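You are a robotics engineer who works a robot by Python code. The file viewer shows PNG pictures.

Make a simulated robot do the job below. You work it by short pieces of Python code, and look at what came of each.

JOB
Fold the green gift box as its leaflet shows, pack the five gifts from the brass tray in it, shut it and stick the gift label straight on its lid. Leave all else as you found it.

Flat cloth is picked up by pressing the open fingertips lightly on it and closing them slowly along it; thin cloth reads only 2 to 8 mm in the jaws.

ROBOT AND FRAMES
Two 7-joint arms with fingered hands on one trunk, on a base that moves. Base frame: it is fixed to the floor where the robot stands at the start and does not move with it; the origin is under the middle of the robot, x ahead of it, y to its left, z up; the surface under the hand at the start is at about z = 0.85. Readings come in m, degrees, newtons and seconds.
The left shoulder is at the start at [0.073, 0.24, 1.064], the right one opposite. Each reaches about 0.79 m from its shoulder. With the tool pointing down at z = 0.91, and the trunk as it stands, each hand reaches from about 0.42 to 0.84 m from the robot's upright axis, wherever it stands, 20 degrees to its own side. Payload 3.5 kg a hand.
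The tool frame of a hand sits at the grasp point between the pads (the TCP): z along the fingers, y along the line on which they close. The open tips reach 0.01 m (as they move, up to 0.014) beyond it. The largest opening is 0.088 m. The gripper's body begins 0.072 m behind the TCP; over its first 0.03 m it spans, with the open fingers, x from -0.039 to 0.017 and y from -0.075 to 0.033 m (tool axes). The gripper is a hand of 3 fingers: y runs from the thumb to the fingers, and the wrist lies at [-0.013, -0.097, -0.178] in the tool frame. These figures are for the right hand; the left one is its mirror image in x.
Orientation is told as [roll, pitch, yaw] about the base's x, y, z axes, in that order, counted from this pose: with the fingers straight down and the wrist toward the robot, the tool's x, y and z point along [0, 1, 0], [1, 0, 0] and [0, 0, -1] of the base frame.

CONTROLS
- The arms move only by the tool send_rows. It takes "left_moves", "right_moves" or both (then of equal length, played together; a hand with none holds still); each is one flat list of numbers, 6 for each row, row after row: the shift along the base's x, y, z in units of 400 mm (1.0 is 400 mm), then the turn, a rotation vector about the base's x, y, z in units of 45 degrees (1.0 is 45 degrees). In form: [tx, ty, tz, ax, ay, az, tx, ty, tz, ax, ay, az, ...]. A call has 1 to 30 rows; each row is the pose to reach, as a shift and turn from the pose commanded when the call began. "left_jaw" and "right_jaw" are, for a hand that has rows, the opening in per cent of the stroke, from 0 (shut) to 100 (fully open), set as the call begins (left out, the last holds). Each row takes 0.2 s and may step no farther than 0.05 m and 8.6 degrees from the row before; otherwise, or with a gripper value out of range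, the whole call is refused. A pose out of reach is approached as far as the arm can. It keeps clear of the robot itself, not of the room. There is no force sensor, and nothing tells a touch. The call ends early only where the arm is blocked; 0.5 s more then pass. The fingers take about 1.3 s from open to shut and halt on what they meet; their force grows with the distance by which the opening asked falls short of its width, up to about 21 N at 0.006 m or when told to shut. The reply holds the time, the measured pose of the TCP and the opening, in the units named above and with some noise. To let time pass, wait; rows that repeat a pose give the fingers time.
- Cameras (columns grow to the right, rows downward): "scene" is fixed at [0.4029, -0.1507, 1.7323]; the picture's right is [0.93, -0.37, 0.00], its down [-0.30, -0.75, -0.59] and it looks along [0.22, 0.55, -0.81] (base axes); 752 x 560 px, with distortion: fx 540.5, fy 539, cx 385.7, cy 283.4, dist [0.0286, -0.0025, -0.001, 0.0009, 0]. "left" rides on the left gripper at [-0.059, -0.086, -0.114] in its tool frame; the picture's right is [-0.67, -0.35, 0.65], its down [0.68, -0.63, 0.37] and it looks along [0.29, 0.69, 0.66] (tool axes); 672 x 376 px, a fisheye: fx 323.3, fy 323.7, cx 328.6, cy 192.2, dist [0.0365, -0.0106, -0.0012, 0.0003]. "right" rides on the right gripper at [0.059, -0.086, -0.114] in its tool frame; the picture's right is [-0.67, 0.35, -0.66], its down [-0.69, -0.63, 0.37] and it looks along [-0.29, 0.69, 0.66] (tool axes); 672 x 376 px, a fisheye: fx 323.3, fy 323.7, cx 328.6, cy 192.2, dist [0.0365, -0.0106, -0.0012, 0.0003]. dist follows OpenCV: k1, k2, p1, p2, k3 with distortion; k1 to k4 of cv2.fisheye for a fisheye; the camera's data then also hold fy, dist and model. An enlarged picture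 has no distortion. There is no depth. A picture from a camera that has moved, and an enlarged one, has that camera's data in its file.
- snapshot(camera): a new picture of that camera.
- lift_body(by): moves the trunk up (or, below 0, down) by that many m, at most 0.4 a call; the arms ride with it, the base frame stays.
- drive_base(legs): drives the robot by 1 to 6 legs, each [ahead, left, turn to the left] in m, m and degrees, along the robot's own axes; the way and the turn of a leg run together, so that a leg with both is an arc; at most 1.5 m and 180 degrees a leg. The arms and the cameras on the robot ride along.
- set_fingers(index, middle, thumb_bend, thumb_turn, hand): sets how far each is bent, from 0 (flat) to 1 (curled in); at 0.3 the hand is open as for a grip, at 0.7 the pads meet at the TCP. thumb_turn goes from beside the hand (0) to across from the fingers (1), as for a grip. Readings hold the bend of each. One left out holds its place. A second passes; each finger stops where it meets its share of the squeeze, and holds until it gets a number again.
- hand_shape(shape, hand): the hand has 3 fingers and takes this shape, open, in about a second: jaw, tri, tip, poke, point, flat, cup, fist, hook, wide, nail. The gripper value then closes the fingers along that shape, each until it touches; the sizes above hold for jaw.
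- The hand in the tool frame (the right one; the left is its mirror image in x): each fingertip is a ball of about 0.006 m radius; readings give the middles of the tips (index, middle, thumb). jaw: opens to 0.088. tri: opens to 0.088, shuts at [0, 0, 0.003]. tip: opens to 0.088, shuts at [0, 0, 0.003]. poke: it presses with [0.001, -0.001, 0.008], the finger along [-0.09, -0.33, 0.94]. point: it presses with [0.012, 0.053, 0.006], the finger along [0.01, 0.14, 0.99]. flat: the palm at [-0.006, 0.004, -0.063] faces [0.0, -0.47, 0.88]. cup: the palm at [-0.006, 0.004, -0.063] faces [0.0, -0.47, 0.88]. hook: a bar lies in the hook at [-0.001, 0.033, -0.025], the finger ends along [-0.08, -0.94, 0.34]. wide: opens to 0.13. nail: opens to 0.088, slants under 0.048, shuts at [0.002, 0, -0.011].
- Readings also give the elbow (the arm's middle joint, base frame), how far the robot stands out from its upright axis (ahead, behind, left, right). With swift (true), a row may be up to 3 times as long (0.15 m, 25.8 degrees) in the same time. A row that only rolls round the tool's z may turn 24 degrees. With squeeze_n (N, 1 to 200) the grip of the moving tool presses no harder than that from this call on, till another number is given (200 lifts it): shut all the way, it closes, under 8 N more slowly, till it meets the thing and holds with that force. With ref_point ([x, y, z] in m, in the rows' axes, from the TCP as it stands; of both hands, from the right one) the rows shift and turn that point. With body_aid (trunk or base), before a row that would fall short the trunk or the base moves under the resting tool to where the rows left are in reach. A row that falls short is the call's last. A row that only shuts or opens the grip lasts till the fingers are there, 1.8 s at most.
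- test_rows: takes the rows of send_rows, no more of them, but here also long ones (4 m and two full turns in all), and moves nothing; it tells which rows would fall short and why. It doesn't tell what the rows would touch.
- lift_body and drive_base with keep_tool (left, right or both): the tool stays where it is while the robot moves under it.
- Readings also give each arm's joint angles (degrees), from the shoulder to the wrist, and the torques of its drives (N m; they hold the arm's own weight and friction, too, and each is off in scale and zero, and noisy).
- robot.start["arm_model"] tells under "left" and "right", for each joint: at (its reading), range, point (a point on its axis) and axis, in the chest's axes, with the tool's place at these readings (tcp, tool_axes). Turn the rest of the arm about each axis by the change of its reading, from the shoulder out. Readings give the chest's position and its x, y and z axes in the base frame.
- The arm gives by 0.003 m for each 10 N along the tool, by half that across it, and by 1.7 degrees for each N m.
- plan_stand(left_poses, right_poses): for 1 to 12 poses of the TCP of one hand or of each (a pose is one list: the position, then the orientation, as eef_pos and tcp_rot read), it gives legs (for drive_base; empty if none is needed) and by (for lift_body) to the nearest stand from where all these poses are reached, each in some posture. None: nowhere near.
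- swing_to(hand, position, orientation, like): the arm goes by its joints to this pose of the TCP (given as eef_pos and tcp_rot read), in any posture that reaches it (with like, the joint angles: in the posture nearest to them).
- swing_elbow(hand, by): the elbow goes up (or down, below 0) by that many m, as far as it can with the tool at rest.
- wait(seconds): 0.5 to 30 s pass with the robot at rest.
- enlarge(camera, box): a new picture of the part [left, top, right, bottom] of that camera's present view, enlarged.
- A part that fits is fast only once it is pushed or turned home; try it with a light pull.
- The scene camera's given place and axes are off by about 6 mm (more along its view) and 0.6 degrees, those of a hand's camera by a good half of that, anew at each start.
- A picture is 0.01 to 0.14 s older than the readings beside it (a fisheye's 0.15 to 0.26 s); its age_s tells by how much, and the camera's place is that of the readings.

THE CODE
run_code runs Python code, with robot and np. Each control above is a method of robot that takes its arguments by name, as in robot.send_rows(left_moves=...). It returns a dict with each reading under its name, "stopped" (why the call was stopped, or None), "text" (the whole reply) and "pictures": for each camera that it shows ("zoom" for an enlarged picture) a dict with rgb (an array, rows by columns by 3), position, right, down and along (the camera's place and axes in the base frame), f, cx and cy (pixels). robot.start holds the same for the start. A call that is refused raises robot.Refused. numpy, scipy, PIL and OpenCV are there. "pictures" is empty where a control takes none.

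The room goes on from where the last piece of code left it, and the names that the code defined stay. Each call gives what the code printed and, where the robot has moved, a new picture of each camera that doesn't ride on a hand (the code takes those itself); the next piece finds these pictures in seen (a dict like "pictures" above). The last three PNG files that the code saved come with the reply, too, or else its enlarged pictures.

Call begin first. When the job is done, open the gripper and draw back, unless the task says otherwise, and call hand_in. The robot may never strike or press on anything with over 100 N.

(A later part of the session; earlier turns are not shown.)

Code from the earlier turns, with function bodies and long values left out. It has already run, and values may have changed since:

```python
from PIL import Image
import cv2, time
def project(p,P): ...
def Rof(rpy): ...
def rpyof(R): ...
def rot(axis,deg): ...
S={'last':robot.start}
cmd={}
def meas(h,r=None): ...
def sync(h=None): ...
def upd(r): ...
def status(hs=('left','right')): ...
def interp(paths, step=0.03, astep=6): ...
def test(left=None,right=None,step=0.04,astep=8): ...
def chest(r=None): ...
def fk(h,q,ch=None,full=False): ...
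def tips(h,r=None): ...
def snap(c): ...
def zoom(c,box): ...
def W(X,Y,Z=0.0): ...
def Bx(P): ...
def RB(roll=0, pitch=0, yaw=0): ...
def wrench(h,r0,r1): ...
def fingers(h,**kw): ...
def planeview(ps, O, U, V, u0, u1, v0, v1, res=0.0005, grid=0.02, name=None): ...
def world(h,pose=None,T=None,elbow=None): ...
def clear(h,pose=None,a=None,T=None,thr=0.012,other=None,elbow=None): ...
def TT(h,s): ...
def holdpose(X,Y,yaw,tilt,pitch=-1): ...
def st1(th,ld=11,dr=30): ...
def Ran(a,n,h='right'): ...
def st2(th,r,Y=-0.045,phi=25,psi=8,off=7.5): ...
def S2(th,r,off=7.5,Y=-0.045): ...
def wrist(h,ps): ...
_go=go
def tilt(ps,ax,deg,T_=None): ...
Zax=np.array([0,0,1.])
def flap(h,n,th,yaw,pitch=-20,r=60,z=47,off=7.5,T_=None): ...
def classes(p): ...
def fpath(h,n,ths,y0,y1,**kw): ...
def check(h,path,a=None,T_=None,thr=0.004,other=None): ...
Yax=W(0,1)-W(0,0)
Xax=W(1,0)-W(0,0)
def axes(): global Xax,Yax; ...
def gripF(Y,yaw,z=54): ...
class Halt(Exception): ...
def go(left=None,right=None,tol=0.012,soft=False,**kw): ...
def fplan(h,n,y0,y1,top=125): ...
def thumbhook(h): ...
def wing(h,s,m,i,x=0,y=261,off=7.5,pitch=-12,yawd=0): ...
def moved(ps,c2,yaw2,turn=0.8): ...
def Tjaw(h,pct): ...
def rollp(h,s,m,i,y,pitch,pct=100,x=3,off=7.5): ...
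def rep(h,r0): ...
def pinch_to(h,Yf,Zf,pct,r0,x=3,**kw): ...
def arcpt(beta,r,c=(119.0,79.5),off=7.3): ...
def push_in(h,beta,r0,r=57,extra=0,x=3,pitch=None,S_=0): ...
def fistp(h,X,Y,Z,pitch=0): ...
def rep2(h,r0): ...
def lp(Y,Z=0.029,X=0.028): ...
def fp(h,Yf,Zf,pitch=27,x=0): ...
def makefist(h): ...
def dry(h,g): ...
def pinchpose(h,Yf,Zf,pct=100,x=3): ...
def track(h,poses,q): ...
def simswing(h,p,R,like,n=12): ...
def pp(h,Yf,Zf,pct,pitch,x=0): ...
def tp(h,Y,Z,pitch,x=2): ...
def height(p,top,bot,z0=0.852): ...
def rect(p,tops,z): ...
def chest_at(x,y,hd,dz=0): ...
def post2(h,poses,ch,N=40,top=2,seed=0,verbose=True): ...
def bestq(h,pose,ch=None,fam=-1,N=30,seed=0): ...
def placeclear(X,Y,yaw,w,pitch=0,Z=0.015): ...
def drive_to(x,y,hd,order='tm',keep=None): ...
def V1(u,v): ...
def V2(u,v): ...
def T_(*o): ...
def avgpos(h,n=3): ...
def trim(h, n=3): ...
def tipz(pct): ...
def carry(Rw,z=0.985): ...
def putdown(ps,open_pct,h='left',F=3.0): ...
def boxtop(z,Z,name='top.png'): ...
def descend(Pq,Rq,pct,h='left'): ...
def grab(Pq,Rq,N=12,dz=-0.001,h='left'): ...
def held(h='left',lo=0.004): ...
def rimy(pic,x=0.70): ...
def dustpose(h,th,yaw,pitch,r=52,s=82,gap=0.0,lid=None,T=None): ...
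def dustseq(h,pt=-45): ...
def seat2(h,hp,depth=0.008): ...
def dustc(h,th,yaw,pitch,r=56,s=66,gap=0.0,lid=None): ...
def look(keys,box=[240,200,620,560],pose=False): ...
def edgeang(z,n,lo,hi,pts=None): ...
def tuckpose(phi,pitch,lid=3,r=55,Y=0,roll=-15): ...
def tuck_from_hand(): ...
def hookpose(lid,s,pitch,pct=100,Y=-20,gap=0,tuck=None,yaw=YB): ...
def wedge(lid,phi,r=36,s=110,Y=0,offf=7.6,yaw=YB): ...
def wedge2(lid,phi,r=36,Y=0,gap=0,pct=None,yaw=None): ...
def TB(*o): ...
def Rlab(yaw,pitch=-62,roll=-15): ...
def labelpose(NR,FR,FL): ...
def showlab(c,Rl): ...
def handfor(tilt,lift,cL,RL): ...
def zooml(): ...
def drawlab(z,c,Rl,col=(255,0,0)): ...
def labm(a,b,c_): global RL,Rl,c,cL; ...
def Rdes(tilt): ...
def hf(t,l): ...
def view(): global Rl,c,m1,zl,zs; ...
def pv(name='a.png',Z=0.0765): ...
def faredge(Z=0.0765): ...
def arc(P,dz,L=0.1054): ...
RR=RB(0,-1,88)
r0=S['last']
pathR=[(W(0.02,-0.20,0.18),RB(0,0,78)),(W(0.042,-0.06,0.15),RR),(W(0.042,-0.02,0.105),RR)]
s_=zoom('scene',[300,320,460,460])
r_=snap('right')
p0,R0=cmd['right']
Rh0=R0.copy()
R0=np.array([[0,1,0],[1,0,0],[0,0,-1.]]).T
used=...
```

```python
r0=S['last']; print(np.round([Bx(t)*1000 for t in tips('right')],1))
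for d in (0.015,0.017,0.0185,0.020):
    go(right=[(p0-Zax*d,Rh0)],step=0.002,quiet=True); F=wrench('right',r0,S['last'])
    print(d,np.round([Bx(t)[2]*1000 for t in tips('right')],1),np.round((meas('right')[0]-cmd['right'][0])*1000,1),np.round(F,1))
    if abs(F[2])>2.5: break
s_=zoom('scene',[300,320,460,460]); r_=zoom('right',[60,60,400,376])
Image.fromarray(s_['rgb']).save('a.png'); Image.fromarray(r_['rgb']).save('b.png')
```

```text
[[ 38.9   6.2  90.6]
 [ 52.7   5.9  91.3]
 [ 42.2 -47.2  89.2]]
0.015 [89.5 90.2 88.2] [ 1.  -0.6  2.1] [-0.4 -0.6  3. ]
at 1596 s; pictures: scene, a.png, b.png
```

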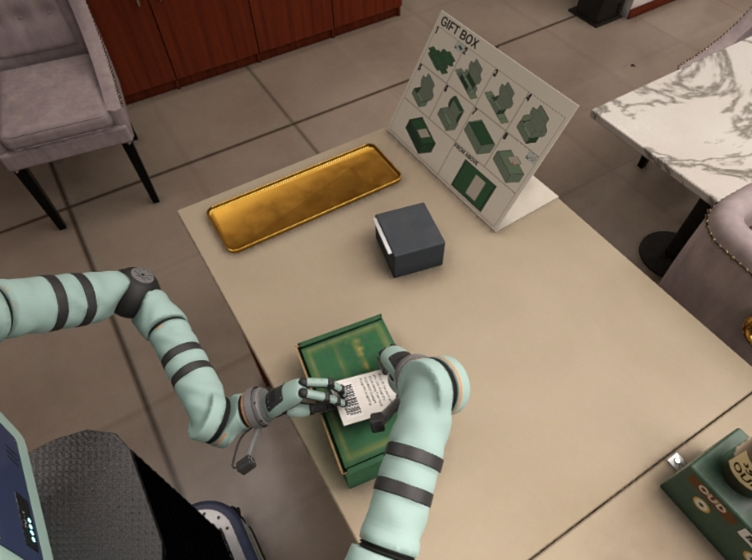

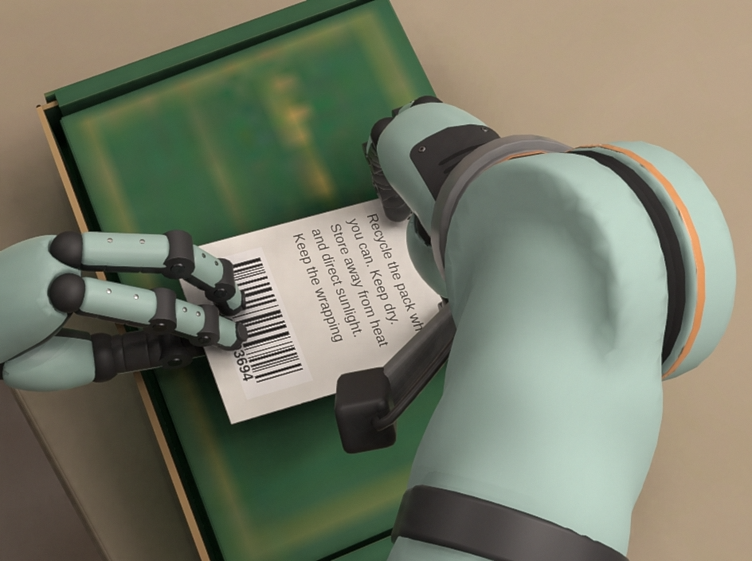

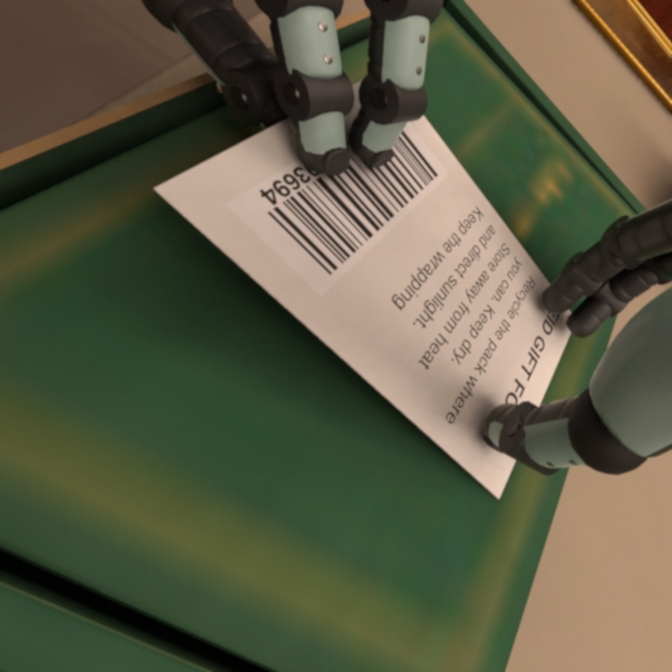

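```python
print(fingers('left',index=0.58,middle=0.58))
print(np.round([Bx(t)*1000 for t in tips('left')],1), np.round(wrench('right',r0,S['last']),1))
def v2():
    s_=zoom('scene',[300,320,460,460]); r_=zoom('right',[60,60,400,376]); l_=zoom('left',[170,170,450,376])
    Image.fromarray(s_['rgb']).save('a.png'); Image.fromarray(r_['rgb']).save('b.png'); Image.fromarray(l_['rgb']).save('c.png')
v2()
```

```text
([0.66, 0.63, 0.71, 1.0], [[-0.0049, 0.0084, 0.0039], [0.0091, 0.015, 0.0026], [0.0006, -0.0062, 0.0011]])
[[-43.7 -25.7 105.4]
 [-38.5 -11.5 109.2]
 [-50.5 -20.7  92. ]] [-0.  -0.9  3.3]
at 1597 s; pictures: scene, a.png, b.png, c.png
```

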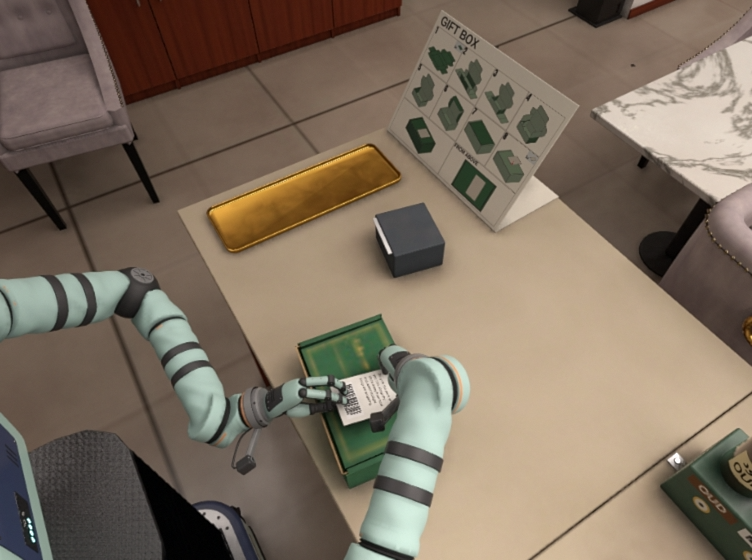

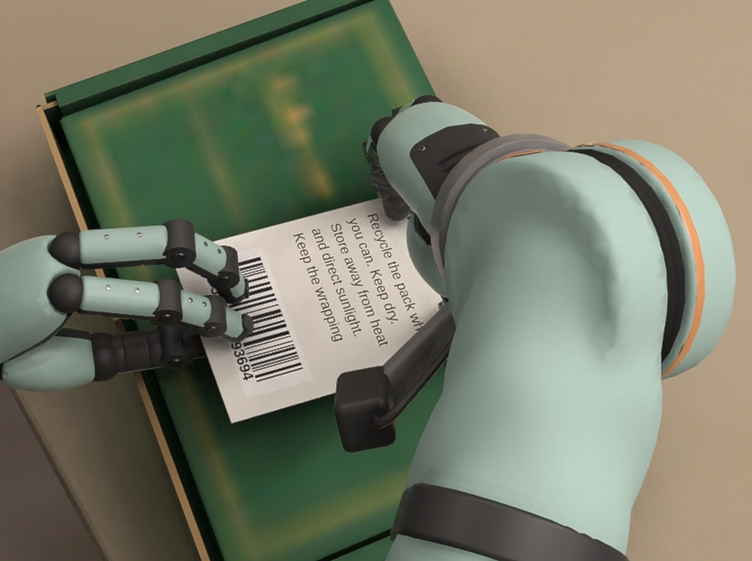

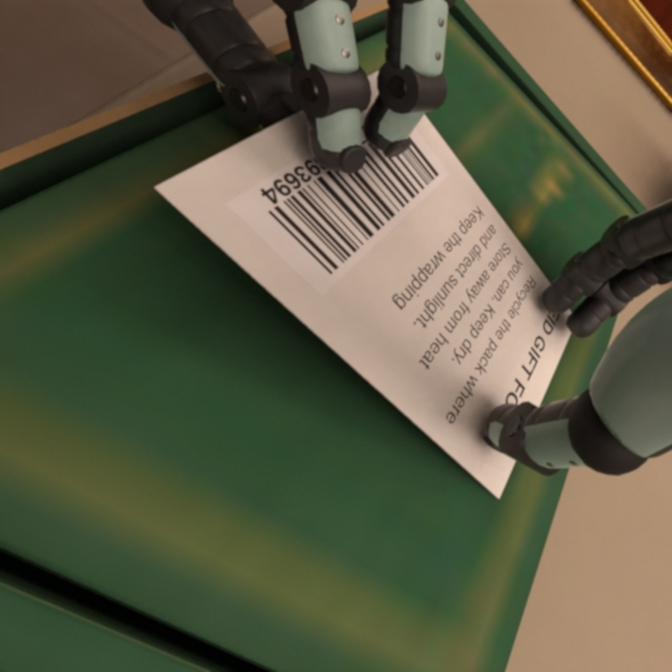

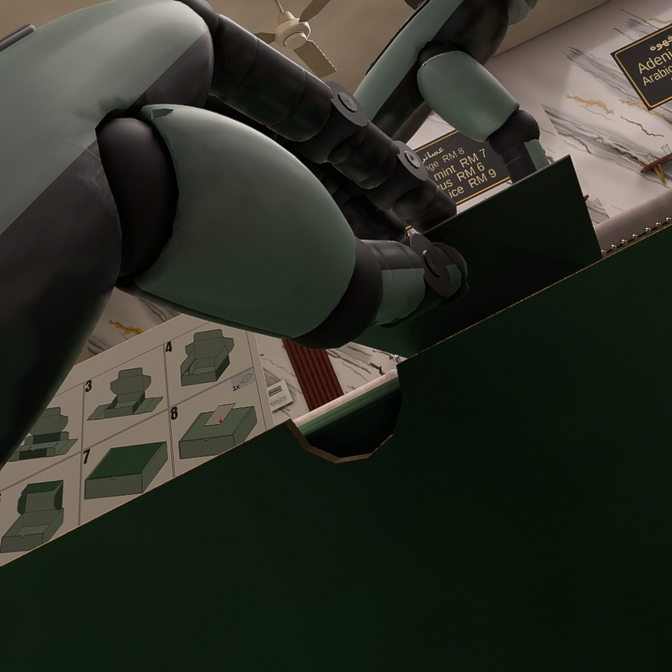

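```python
print(fingers('left',index=0.5,middle=0.5))
print(np.round([Bx(t)*1000 for t in tips('left')],1), np.round(wrench('right',r0,S['last']),1))
pl,Rhl=cmd['left']; pr,Rhr=cmd['right']
go(left=[(pl-Xax*0.008,Rhl)],right=[(pr-Zax*0.0005,Rhr)],step=0.002,quiet=True)
print(np.round([Bx(t)*1000 for t in tips('left')],1), np.round(wrench('right',r0,S['last']),1))
v2()
```

```text
([0.59, 0.5, 0.71, 1.0], [[-0.004, 0.0172, 0.0042], [0.0094, 0.0287, 0.0034], [0.0006, -0.0062, 0.0011]])
[[-39.6 -24.3 113.2]
 [-32.1 -10.5 121.4]
 [-50.4 -20.8  92. ]] [ 0.6 -0.5  3.9]
[[-44.5 -24.3 122.4]
 [-39.6 -10.2 121.4]
 [-57.9 -20.5  92. ]] [-0.2 -1.4  3. ]
at 1600 s; pictures: scene, a.png, b.png, c.png
```

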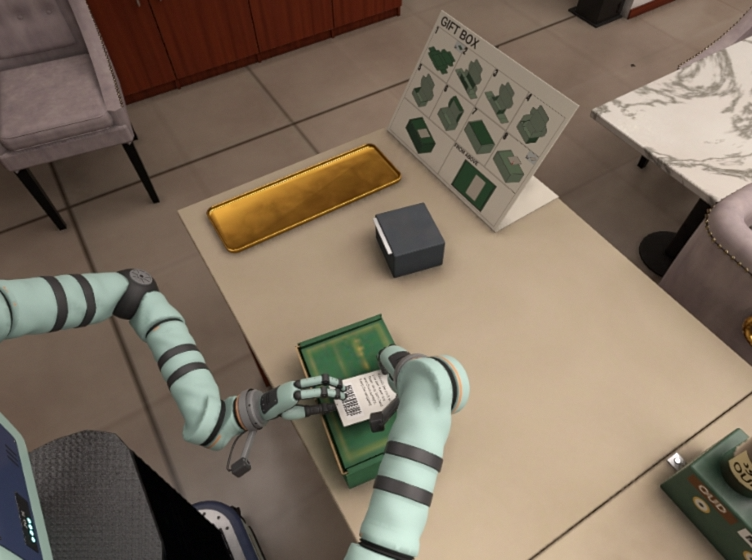

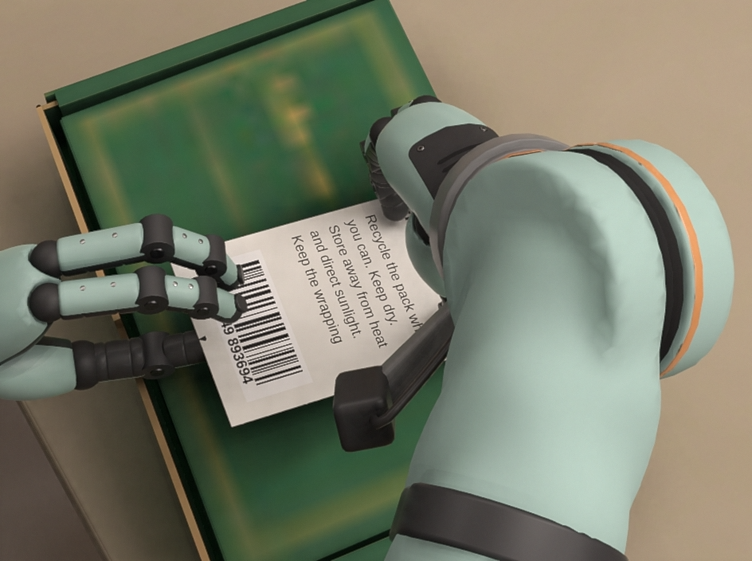

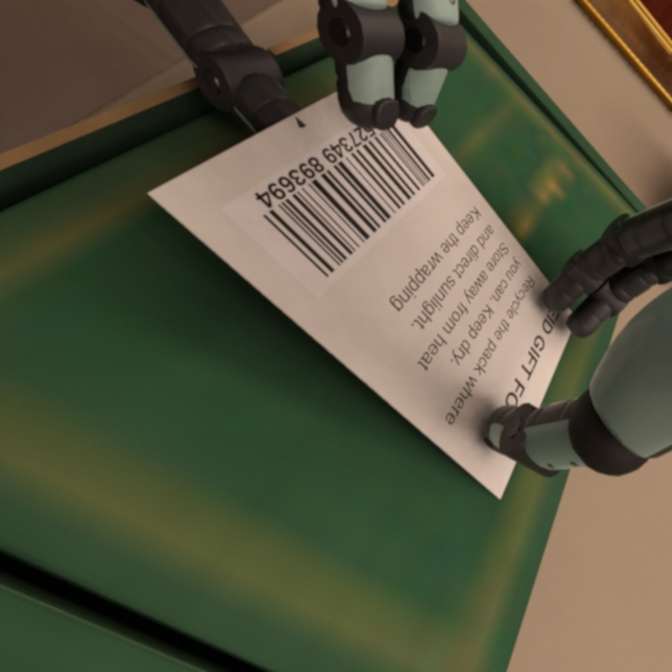

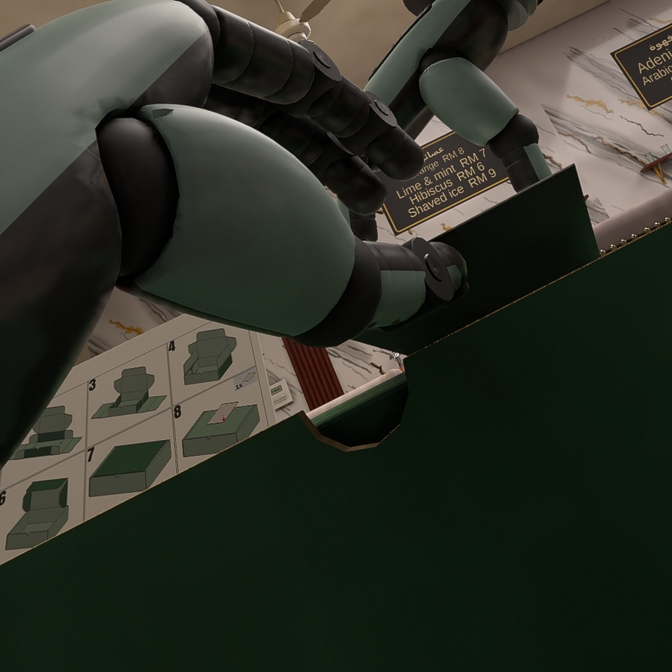

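```python
go(left=[(pl-Xax*0.012,Rhl),(pl-Xax*0.016,Rhl),(pl-Xax*0.020,Rhl),(pl-Xax*0.026+Zax*0.002,Rhl)],
   right=[(pr-Zax*0.001,Rhr),(pr-Zax*0.002,Rhr),(pr-Zax*0.0032,Rhr),(pr-Zax*0.0036,Rhr)],step=0.0015,quiet=True)
print(np.round([Bx(t)*1000 for t in tips('left')],1), np.round(wrench('right',r0,S['last']),1)); print(np.round([Bx(t)*1000 for t in tips('right')],1))
v2()
```

```text
[[-62.8 -23.2 124.2]
 [-57.9  -9.1 123.2]
 [-75.2 -19.9  94.8]] [-0.5 -0.2  1.7]
[[ 39.4   5.8  83.1]
 [ 53.1   5.4  84.8]
 [ 42.8 -46.5  84.2]]
at 1603 s; pictures: scene, a.png, b.png, c.png
```

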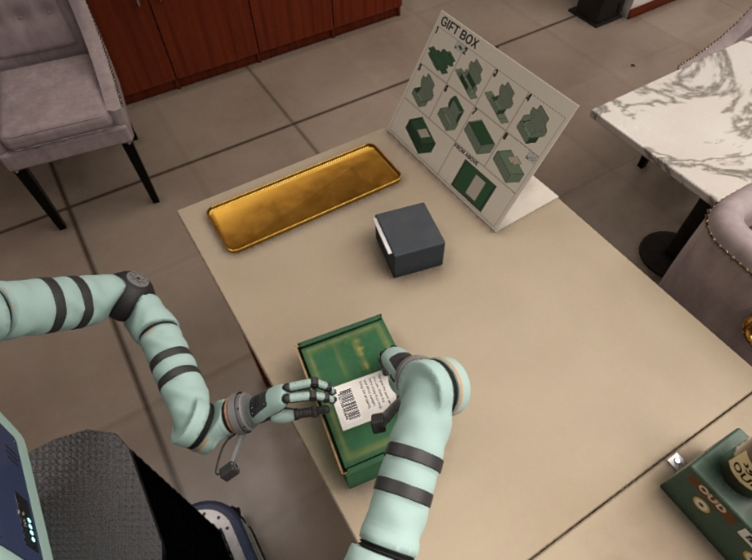

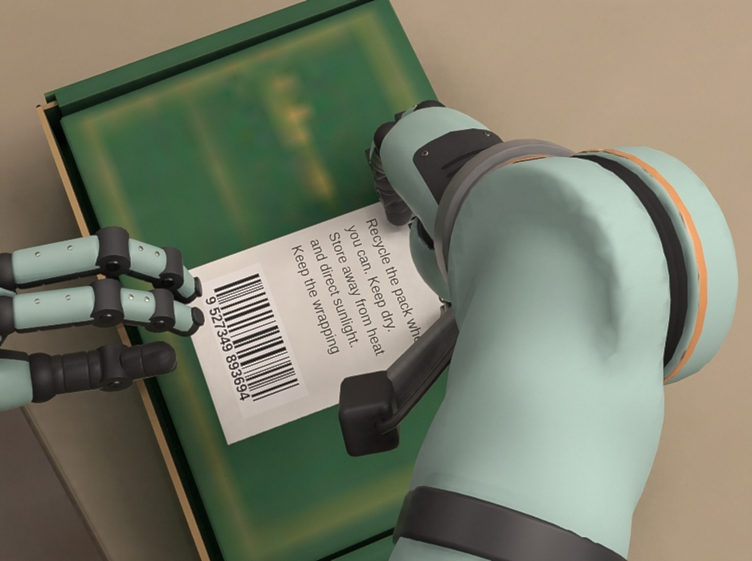

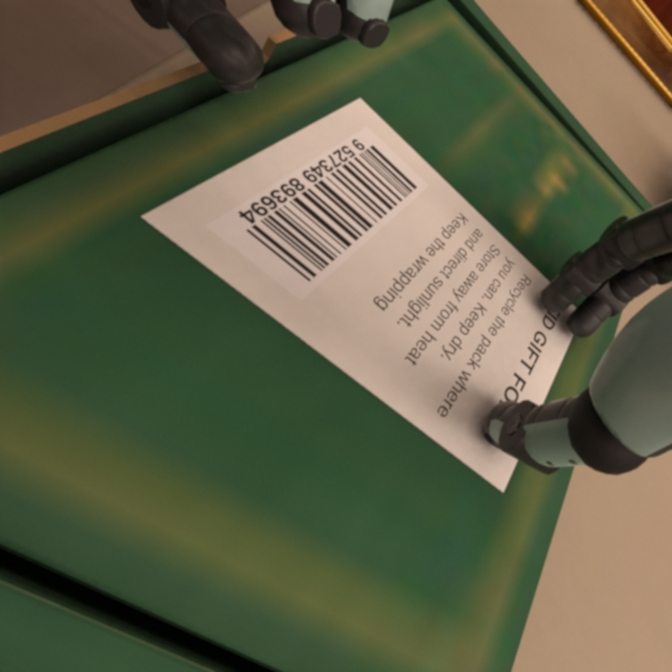

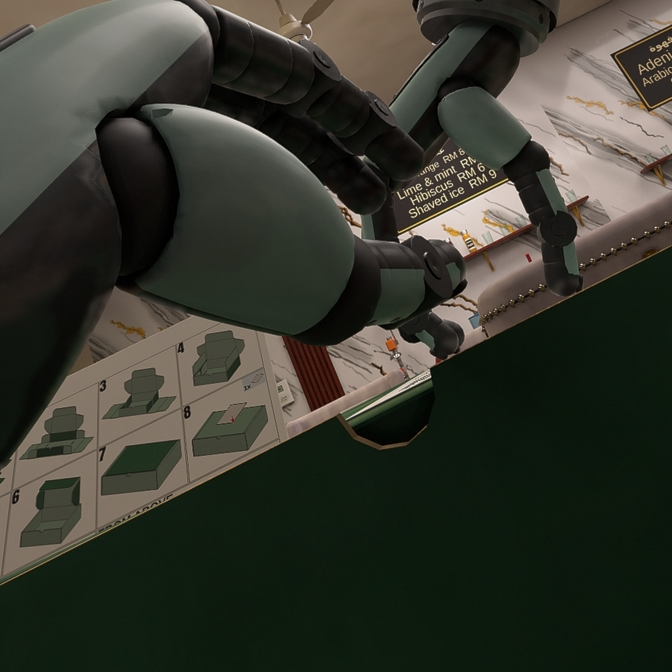

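```python
go(left=[(pl-Xax*0.04+Zax*0.02,Rhl),(pl-Xax*0.06+Zax*0.07+Yax*0.06,Rhl)],step=0.015,quiet=True)
pr2=cmd['right'][0]
go(right=[(pr2+Zax*0.006,Rhr)],step=0.002,quiet=True)
go(right=[(pr2+Zax*0.04,Rhr),(W(0.03,-0.20,0.16),RB(0,0,78))],step=0.025,astep=5)
print(faredge(0.0755)); pv('a.png',0.0755)
zoom('scene',[280,305,460,495])
```

```text
right pos [0.5465 0.0105 1.0075] rpy [-0.1  0.1 78.9] err mm [ 1.3  1.5 -2.5] deg 0.2 w 0.0394 q [ 64  63 -35  86 128 -92 -10] el [ 0.31 -0.25  1.11]
{'yaw': np.float64(-2.1), 'FR': [54.0, -58.4], 'FL': [56.8, 17.2], 'NR': [-59.6, -55.4]}
at 1609 s; pictures: scene, a.png
```

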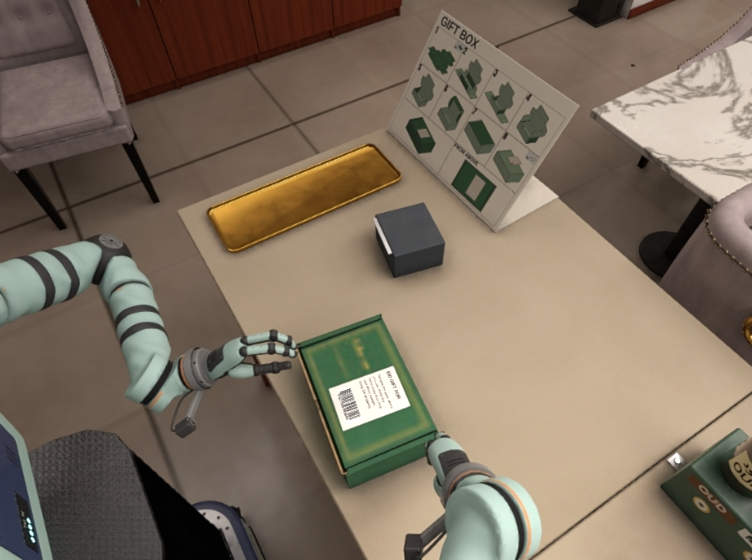

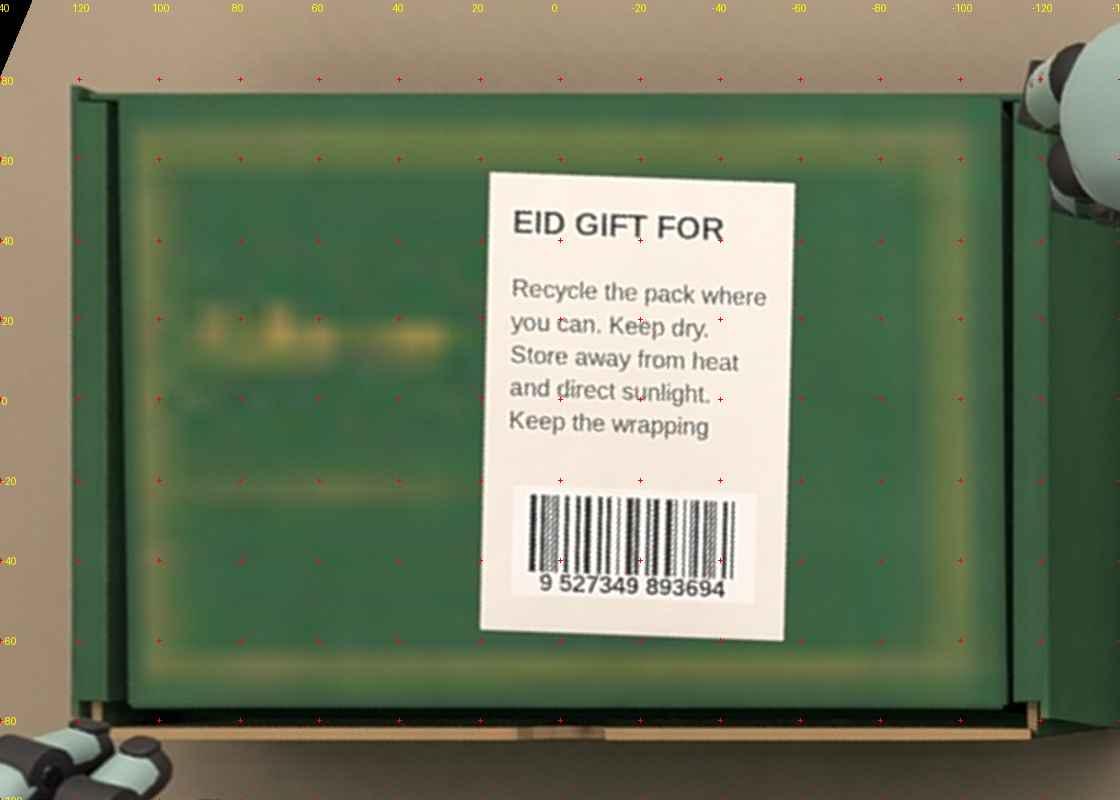

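```python
print(trim('left')); status()
RLh=RB(0,-1,-2)
pathL=[(W(-0.09,0.03,0.19),RB(-10,-40,5)),(W(-0.03,-0.01,0.17),RB(0,-10,0)),(W(-0.001,-0.0195,0.11),RLh)]
check('left',pathL,T_=Tjaw('left',88),other=world('right')); print(test(left=pathL))
```

```text
[0.5 0.5 1.1]
left pos [0.4024 0.2468 1.0172] rpy [-28.6 -66.   11.9] err mm [-0.1 -0.3 -0.2] deg 0.5 w 0.0182 q [  50   44  -72  132  102   85 -103] el [0.15 0.59 0.99]
right pos [0.5463 0.0103 1.0076] rpy [-0.1  0.2 78.9] err mm [ 1.1  1.3 -2.4] deg 0.2 w 0.0394 q [ 64  63 -36  86 128 -92 -10] el [ 0.31 -0.25  1.11]
check clear
every row is in reach
left fingertips at the last pose, as now bent (base frame): [[0.538, 0.183, 0.958], [0.54, 0.197, 0.958], [0.506, 0.189, 0.958]]
at 1610 s; pictures: scene
```

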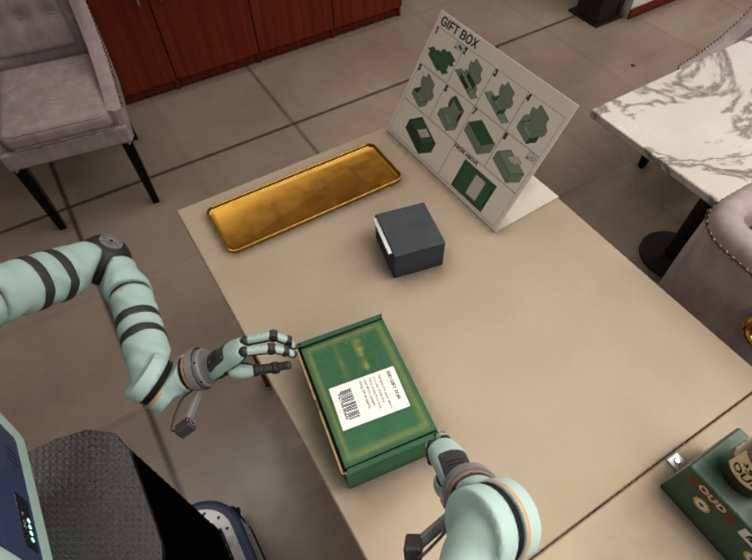

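```python
go(right=[(W(0.03,-0.26,0.17),RB(0,0,72))],step=0.025,quiet=True)
go(left=pathL,left_jaw=88,squeeze_n=20,step=0.02,astep=6)
print(trim('left')); print(np.round([Bx(t)*1000 for t in tips('left')],1))
l_=snap('left'); pv('a.png',0.0755); Image.fromarray(l_['rgb']).resize((1344,752)).save('b.png')
```

```text
left pos [0.5094 0.1882 0.962 ] rpy [ 0.3 -1.  -1.4] err mm [-1.6 -0.8  2. ] deg 0.5 w 0.078 q [  70   11  -42   88  165  116 -168] el [0.26 0.42 1.02]
[-1.7 -0.8  1.9]
[[ 42.2 -27.9 109.8]
 [ 42.3 -12.5 110.8]
 [-48.7 -18.  107.9]]
at 1617 s; pictures: scene, a.png, b.png
```

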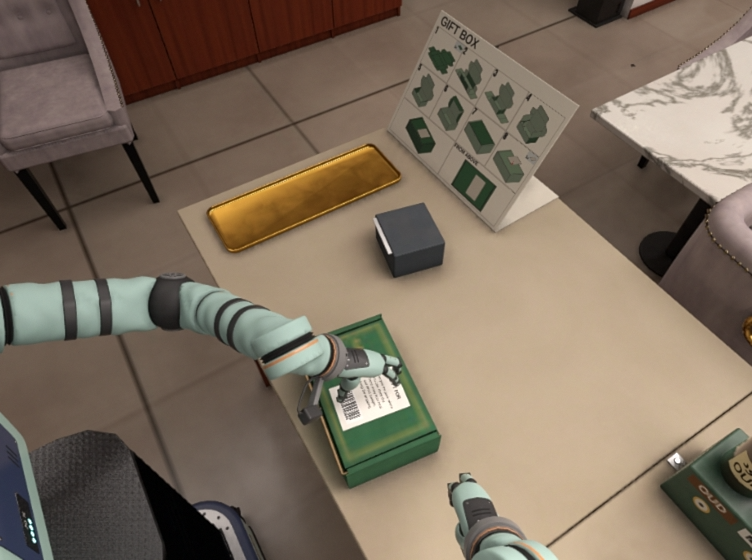

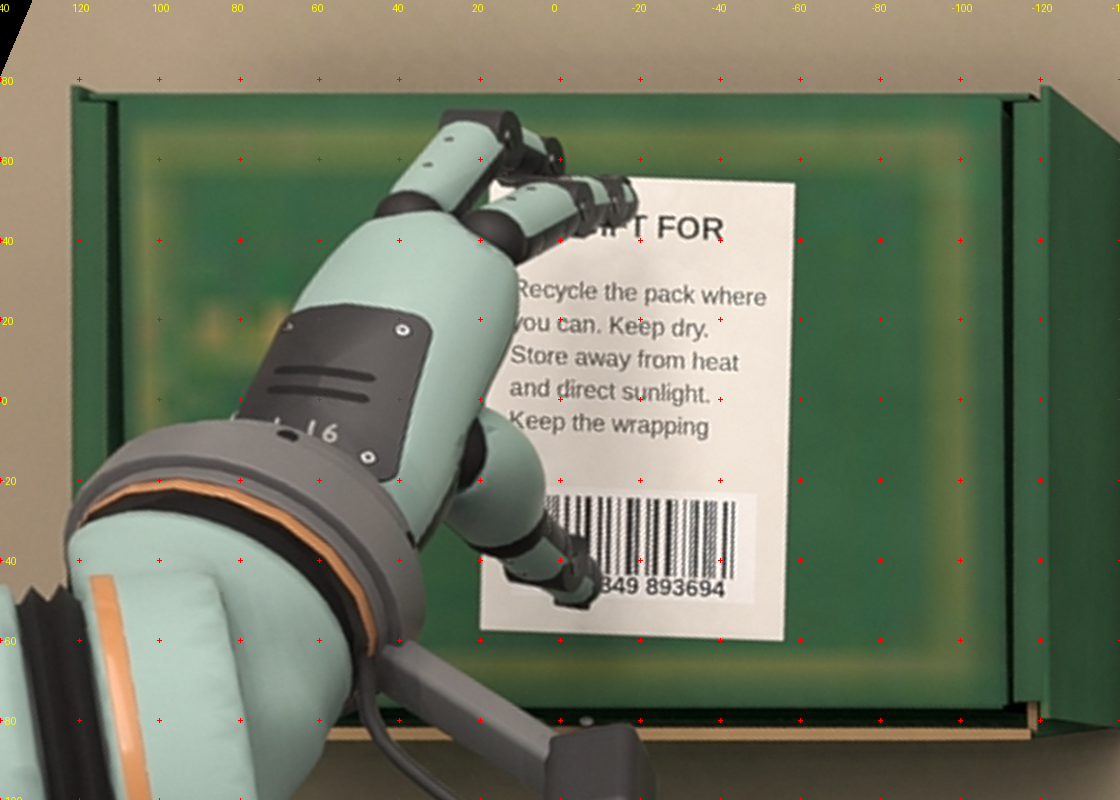

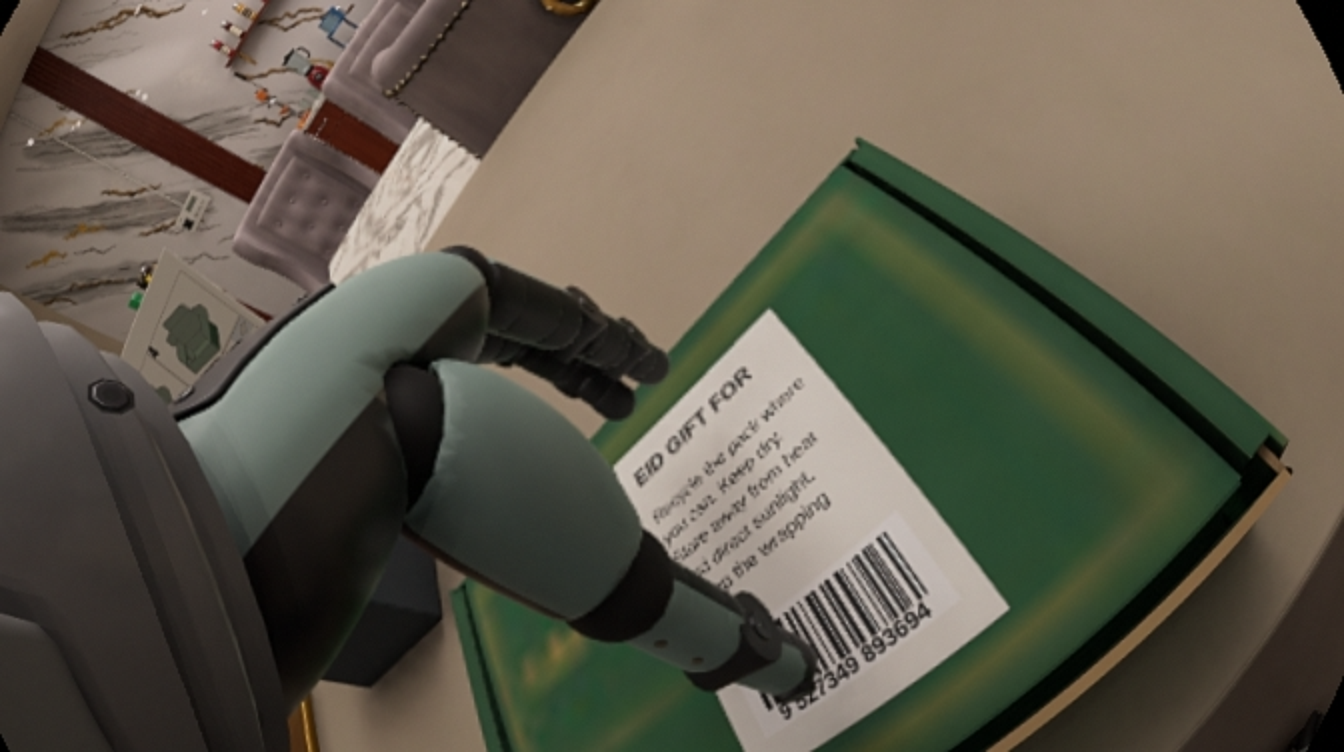

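```python
pl,Rhl=cmd['left']; pl=pl+Xax*0.002
go(left=[(pl-Zax*0.020,Rhl)],step=0.005,quiet=True); r0=S['last']; e0=meas('left')[0]-cmd['left'][0]
print(np.round([Bx(t)*1000 for t in tips('left')],1),np.round(e0*1000,1))
for d in (0.022,0.0235,0.025,0.026,0.027,0.028,0.029):
    go(left=[(pl-Zax*d,Rhl)],step=0.002,quiet=True); F=wrench('left',r0,S['last'])
    print(d,np.round([Bx(t)[2]*1000 for t in tips('left')],1),np.round((meas('left')[0]-cmd['left'][0]-e0)*1000,1),np.round(F,1))
    if F[2]>1.3: break
zoom('left',[230,110,560,376])
```

```text
[[ 46.3 -27.2  88.3]
 [ 46.4 -11.8  89.3]
 [-44.6 -17.3  86.4]] [ 2.1  0.8 -1.5]
0.022 [87.9 88.9 86. ] [-0.3  0.   1.6] [-0.2  0.5 -0.2]
0.0235 [85.5 86.6 83.3] [-1.1  0.7  0.6] [-0.4  0.4  0.5]
0.025 [84.2 85.3 82. ] [ 0.  -0.6  0.8] [-0.5  0.4  1.9]
at 1619 s; pictures: scene, 1850_zoom.png
```

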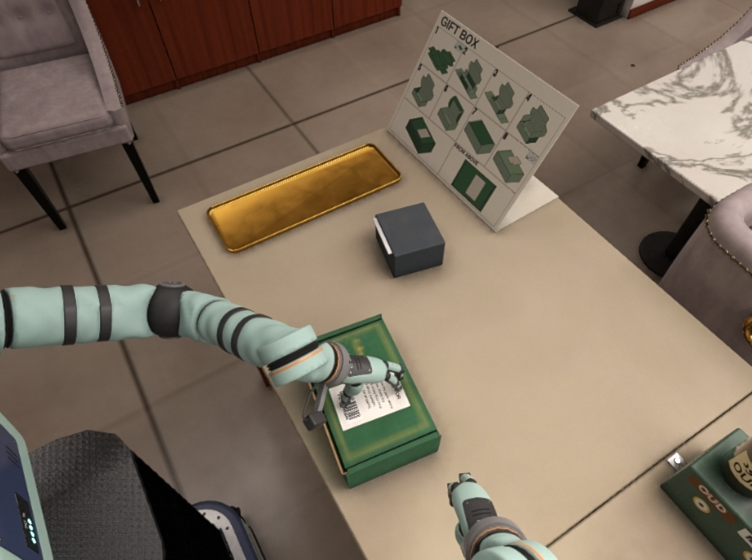

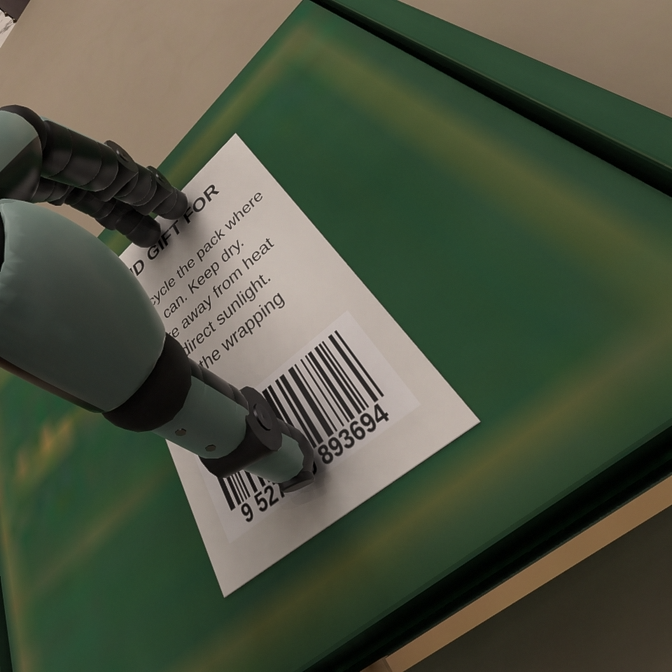

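```python
def edges(Z=0.0755):
    z=zoom('scene',[300,330,460,490]); res=0.0002
    im=np.array(planeview(z,W(0,0,Z),Xax,Yax,-0.095,0.09,-0.135,0.03,res=res,grid=0)).astype(float)
    g=im.min(2); out={}
    def fitv(y0,y1,X0,X1,sgn):
        rows=np.arange(int((0.09-X1)/res),int((0.09-X0)/res)); j0,j1=int((0.03-y0)/res),int((0.03-y1)/res)
        d=sgn*np.diff(cv2.GaussianBlur(g,(0,0),1.5)[rows,j0:j1],axis=1); j=j0+d.argmax(1)+.5
        p=np.polyfit(0.09-rows*res,0.03-j*res,1); return round(float(np.degrees(np.arctan(p[0]))),2),round(float(p[1]*1000),1)
    def fith(x0,x1,Y0,Y1,sgn):
        cols=np.arange(int((0.03-Y0)/res),int((0.03-Y1)/res)); i0,i1=int((0.09-x0)/res),int((0.09-x1)/res)
        d=sgn*np.diff(cv2.GaussianBlur(g,(0,0),1.5)[i0:i1][:,cols],axis=0); i=i0+d.argmax(0)+.5
        p=np.polyfit(0.03-cols*res,0.09-i*res,1); return round(float(-np.degrees(np.arctan(p[0]))),2),round(float(np.polyval(p,(Y0+Y1)/2)*1000),1)
    out['lab_right']=fitv(-0.052,-0.066,-0.05,0.048,-1); out['lid_right']=fitv(-0.104,-0.114,-0.06,0.06,-1)
    out['lab_near']=fith(-0.053,-0.066,-0.02,-0.052,-1); out['lid_back']=fith(0.085,0.068,-0.03,-0.10,-1)
    return out
print(edges())
pl2=cmd['left'][0]
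go(left=[(pl2-Yax*0.0005,rot([0,0,1],2.2)@Rhl)],astep=0.5,step=0.001); print(np.round(wrench('left',r0,S['last']),1))
print(edges()); pv('a.png',0.0755)
```

```text
{'lab_right': (-1.47, -57.3), 'lid_right': (0.55, -110.8), 'lab_near': (-2.14, -59.4), 'lid_back': (-0.12, 76.8)}
left pos [0.5144 0.1884 0.9367] rpy [ 0.2 -1.4  0.8] err mm [ 3.1  0.7 -0.2] deg 0.6 w 0.0784 q [  67   10  -42   87  162  113 -166] el [0.25 0.42 1.01]
[ 0.3 -1.1  3.2]
{'lab_right': (-1.41, -57.2), 'lid_right': (0.54, -110.8), 'lab_near': (-2.1, -59.3), 'lid_back': (-0.12, 76.8)}
at 1621 s; pictures: scene, a.png
```

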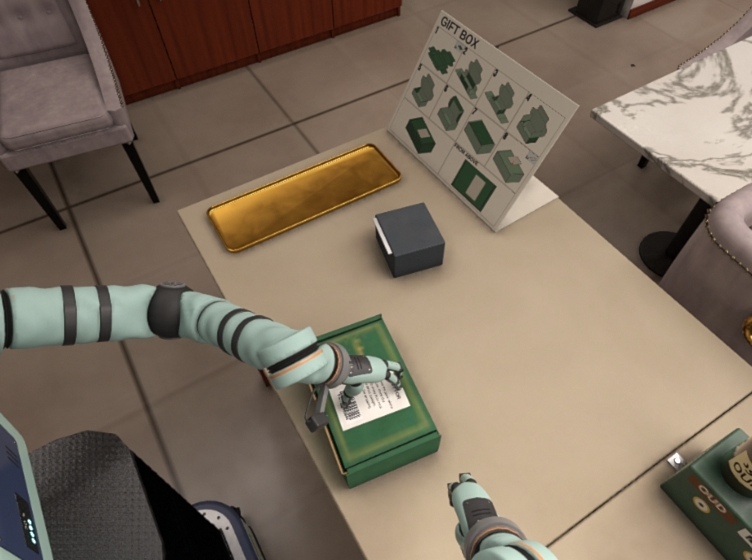

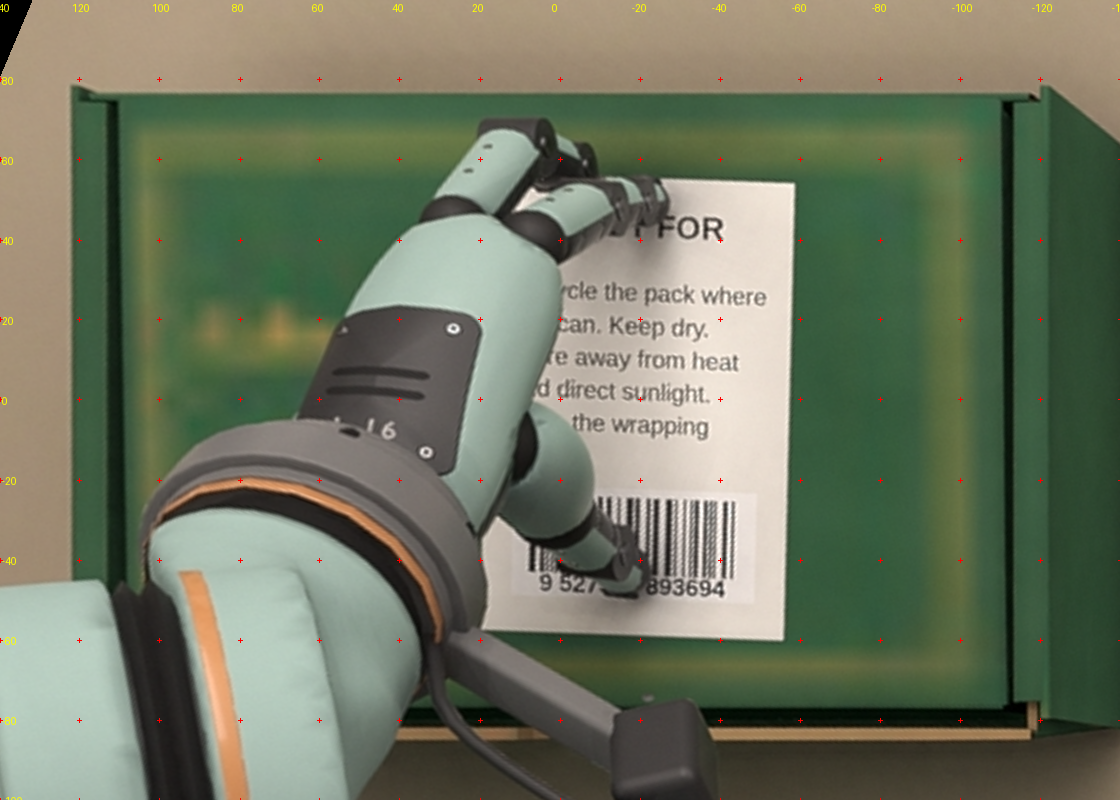

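```python
print(S['last']['left_fingertips'])
go(left=[(pl2-Yax*0.0005,rot([0,0,1],5.2)@Rhl)],astep=0.5,step=0.001); print(np.round(wrench('left',r0,S['last']),1),S['last']['left_fingertips'])
print(edges()); pv('a.png',0.0755)
zl3=zoom('left',[230,110,560,376]); Image.fromarray(zl3['rgb']).save('b.png')
```

```text
[[-0.0058, 0.0452, 0.0029], [0.0082, 0.0456, 0.004], [0.0003, -0.0461, 0.0032]]
left pos [0.5151 0.1877 0.9364] rpy [ 0.5 -1.4  3.9] err mm [ 3.8 -0.  -0.5] deg 0.7 w 0.0778 q [  68    9  -43   86  160  116 -164] el [0.25 0.41 1.01]
[ 0.8 -0.4  1.6] [[-0.0058, 0.0452, 0.0029], [0.0093, 0.0456, 0.003], [0.0003, -0.0461, 0.0032]]
{'lab_right': (-1.41, -57.2), 'lid_right': (0.54, -110.8), 'lab_near': (-2.08, -59.3), 'lid_back': (-0.07, 76.8)}
at 1622 s; pictures: scene, a.png, b.png
```

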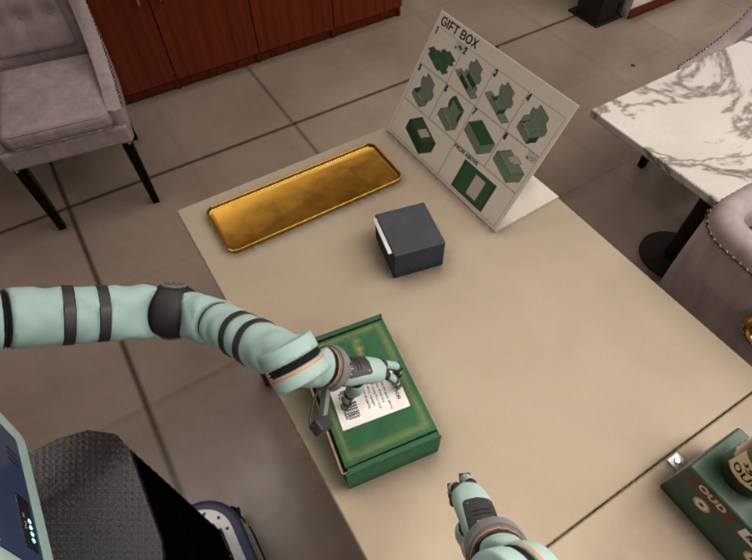

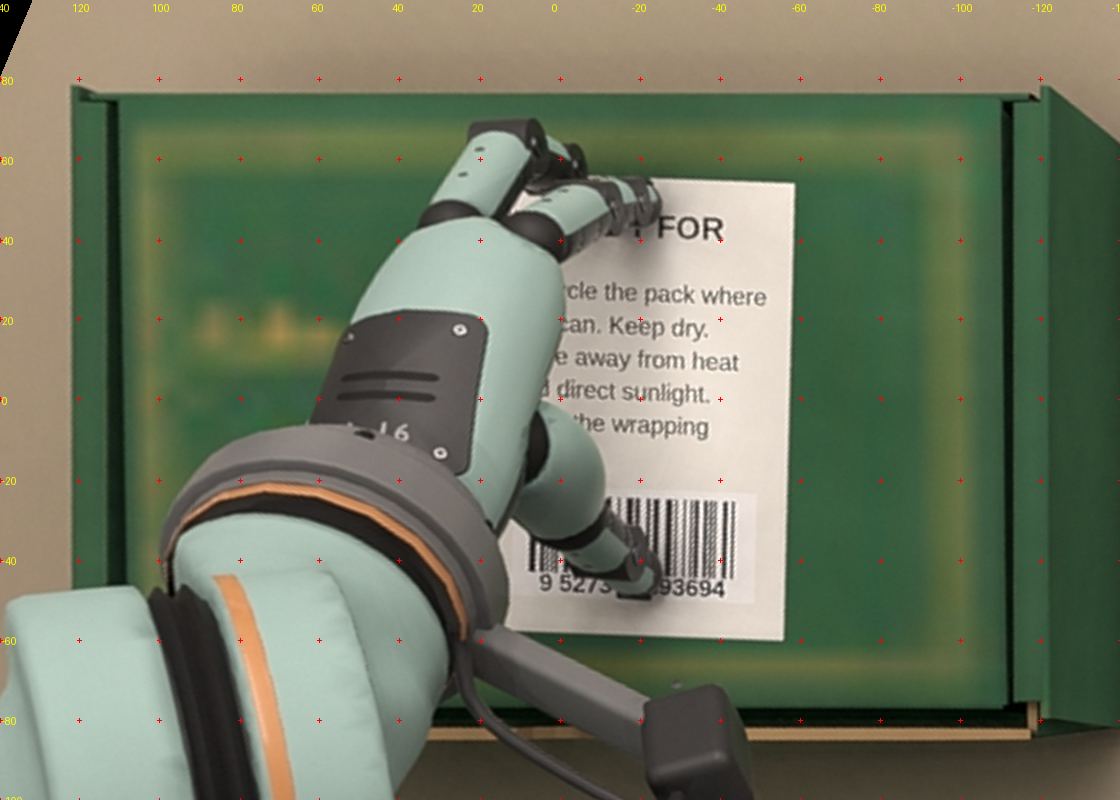

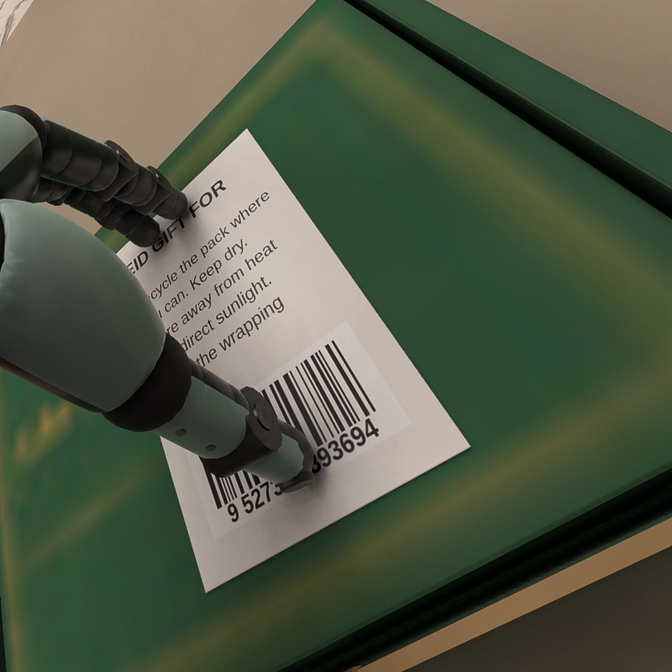

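```python
pc,Rc=cmd['left']
for d in (0.001,0.002,0.003,0.004,0.005):
    go(left=[(pc-Zax*d,Rc)],step=0.002,quiet=True); F=wrench('left',r0,S['last'])
    print(d,np.round([Bx(t)[2]*1000 for t in tips('left')],1),np.round((meas('left')[0]-cmd['left'][0]-e0)*1000,1),np.round(F,1))
    if F[2]>8: break
upd(robot.wait(seconds=1.5))
print(edges()); 
zl3=zoom('left',[230,110,560,376]); Image.fromarray(zl3['rgb']).save('b.png')
```

```text
0.001 [84.1 84.1 81.5] [ 1.6 -1.2  1.5] [0.  0.4 4.3]
0.002 [84.5 84.5 81.4] [ 1.7 -0.9  2.6] [ 1.  -0.1  6.3]
0.003 [84.5 84.6 81.4] [ 2.  -1.2  3.6] [ 1.  -0.1  6.5]
0.004 [84.5 84.5 81.1] [ 2.2 -0.6  4.5] [-0.   0.2  9.1]
{'lab_right': (-1.51, -57.3), 'lid_right': (0.54, -110.8), 'lab_near': (-2.14, -59.3), 'lid_back': (-0.02, 76.9)}
at 1626 s; pictures: scene, b.png
```

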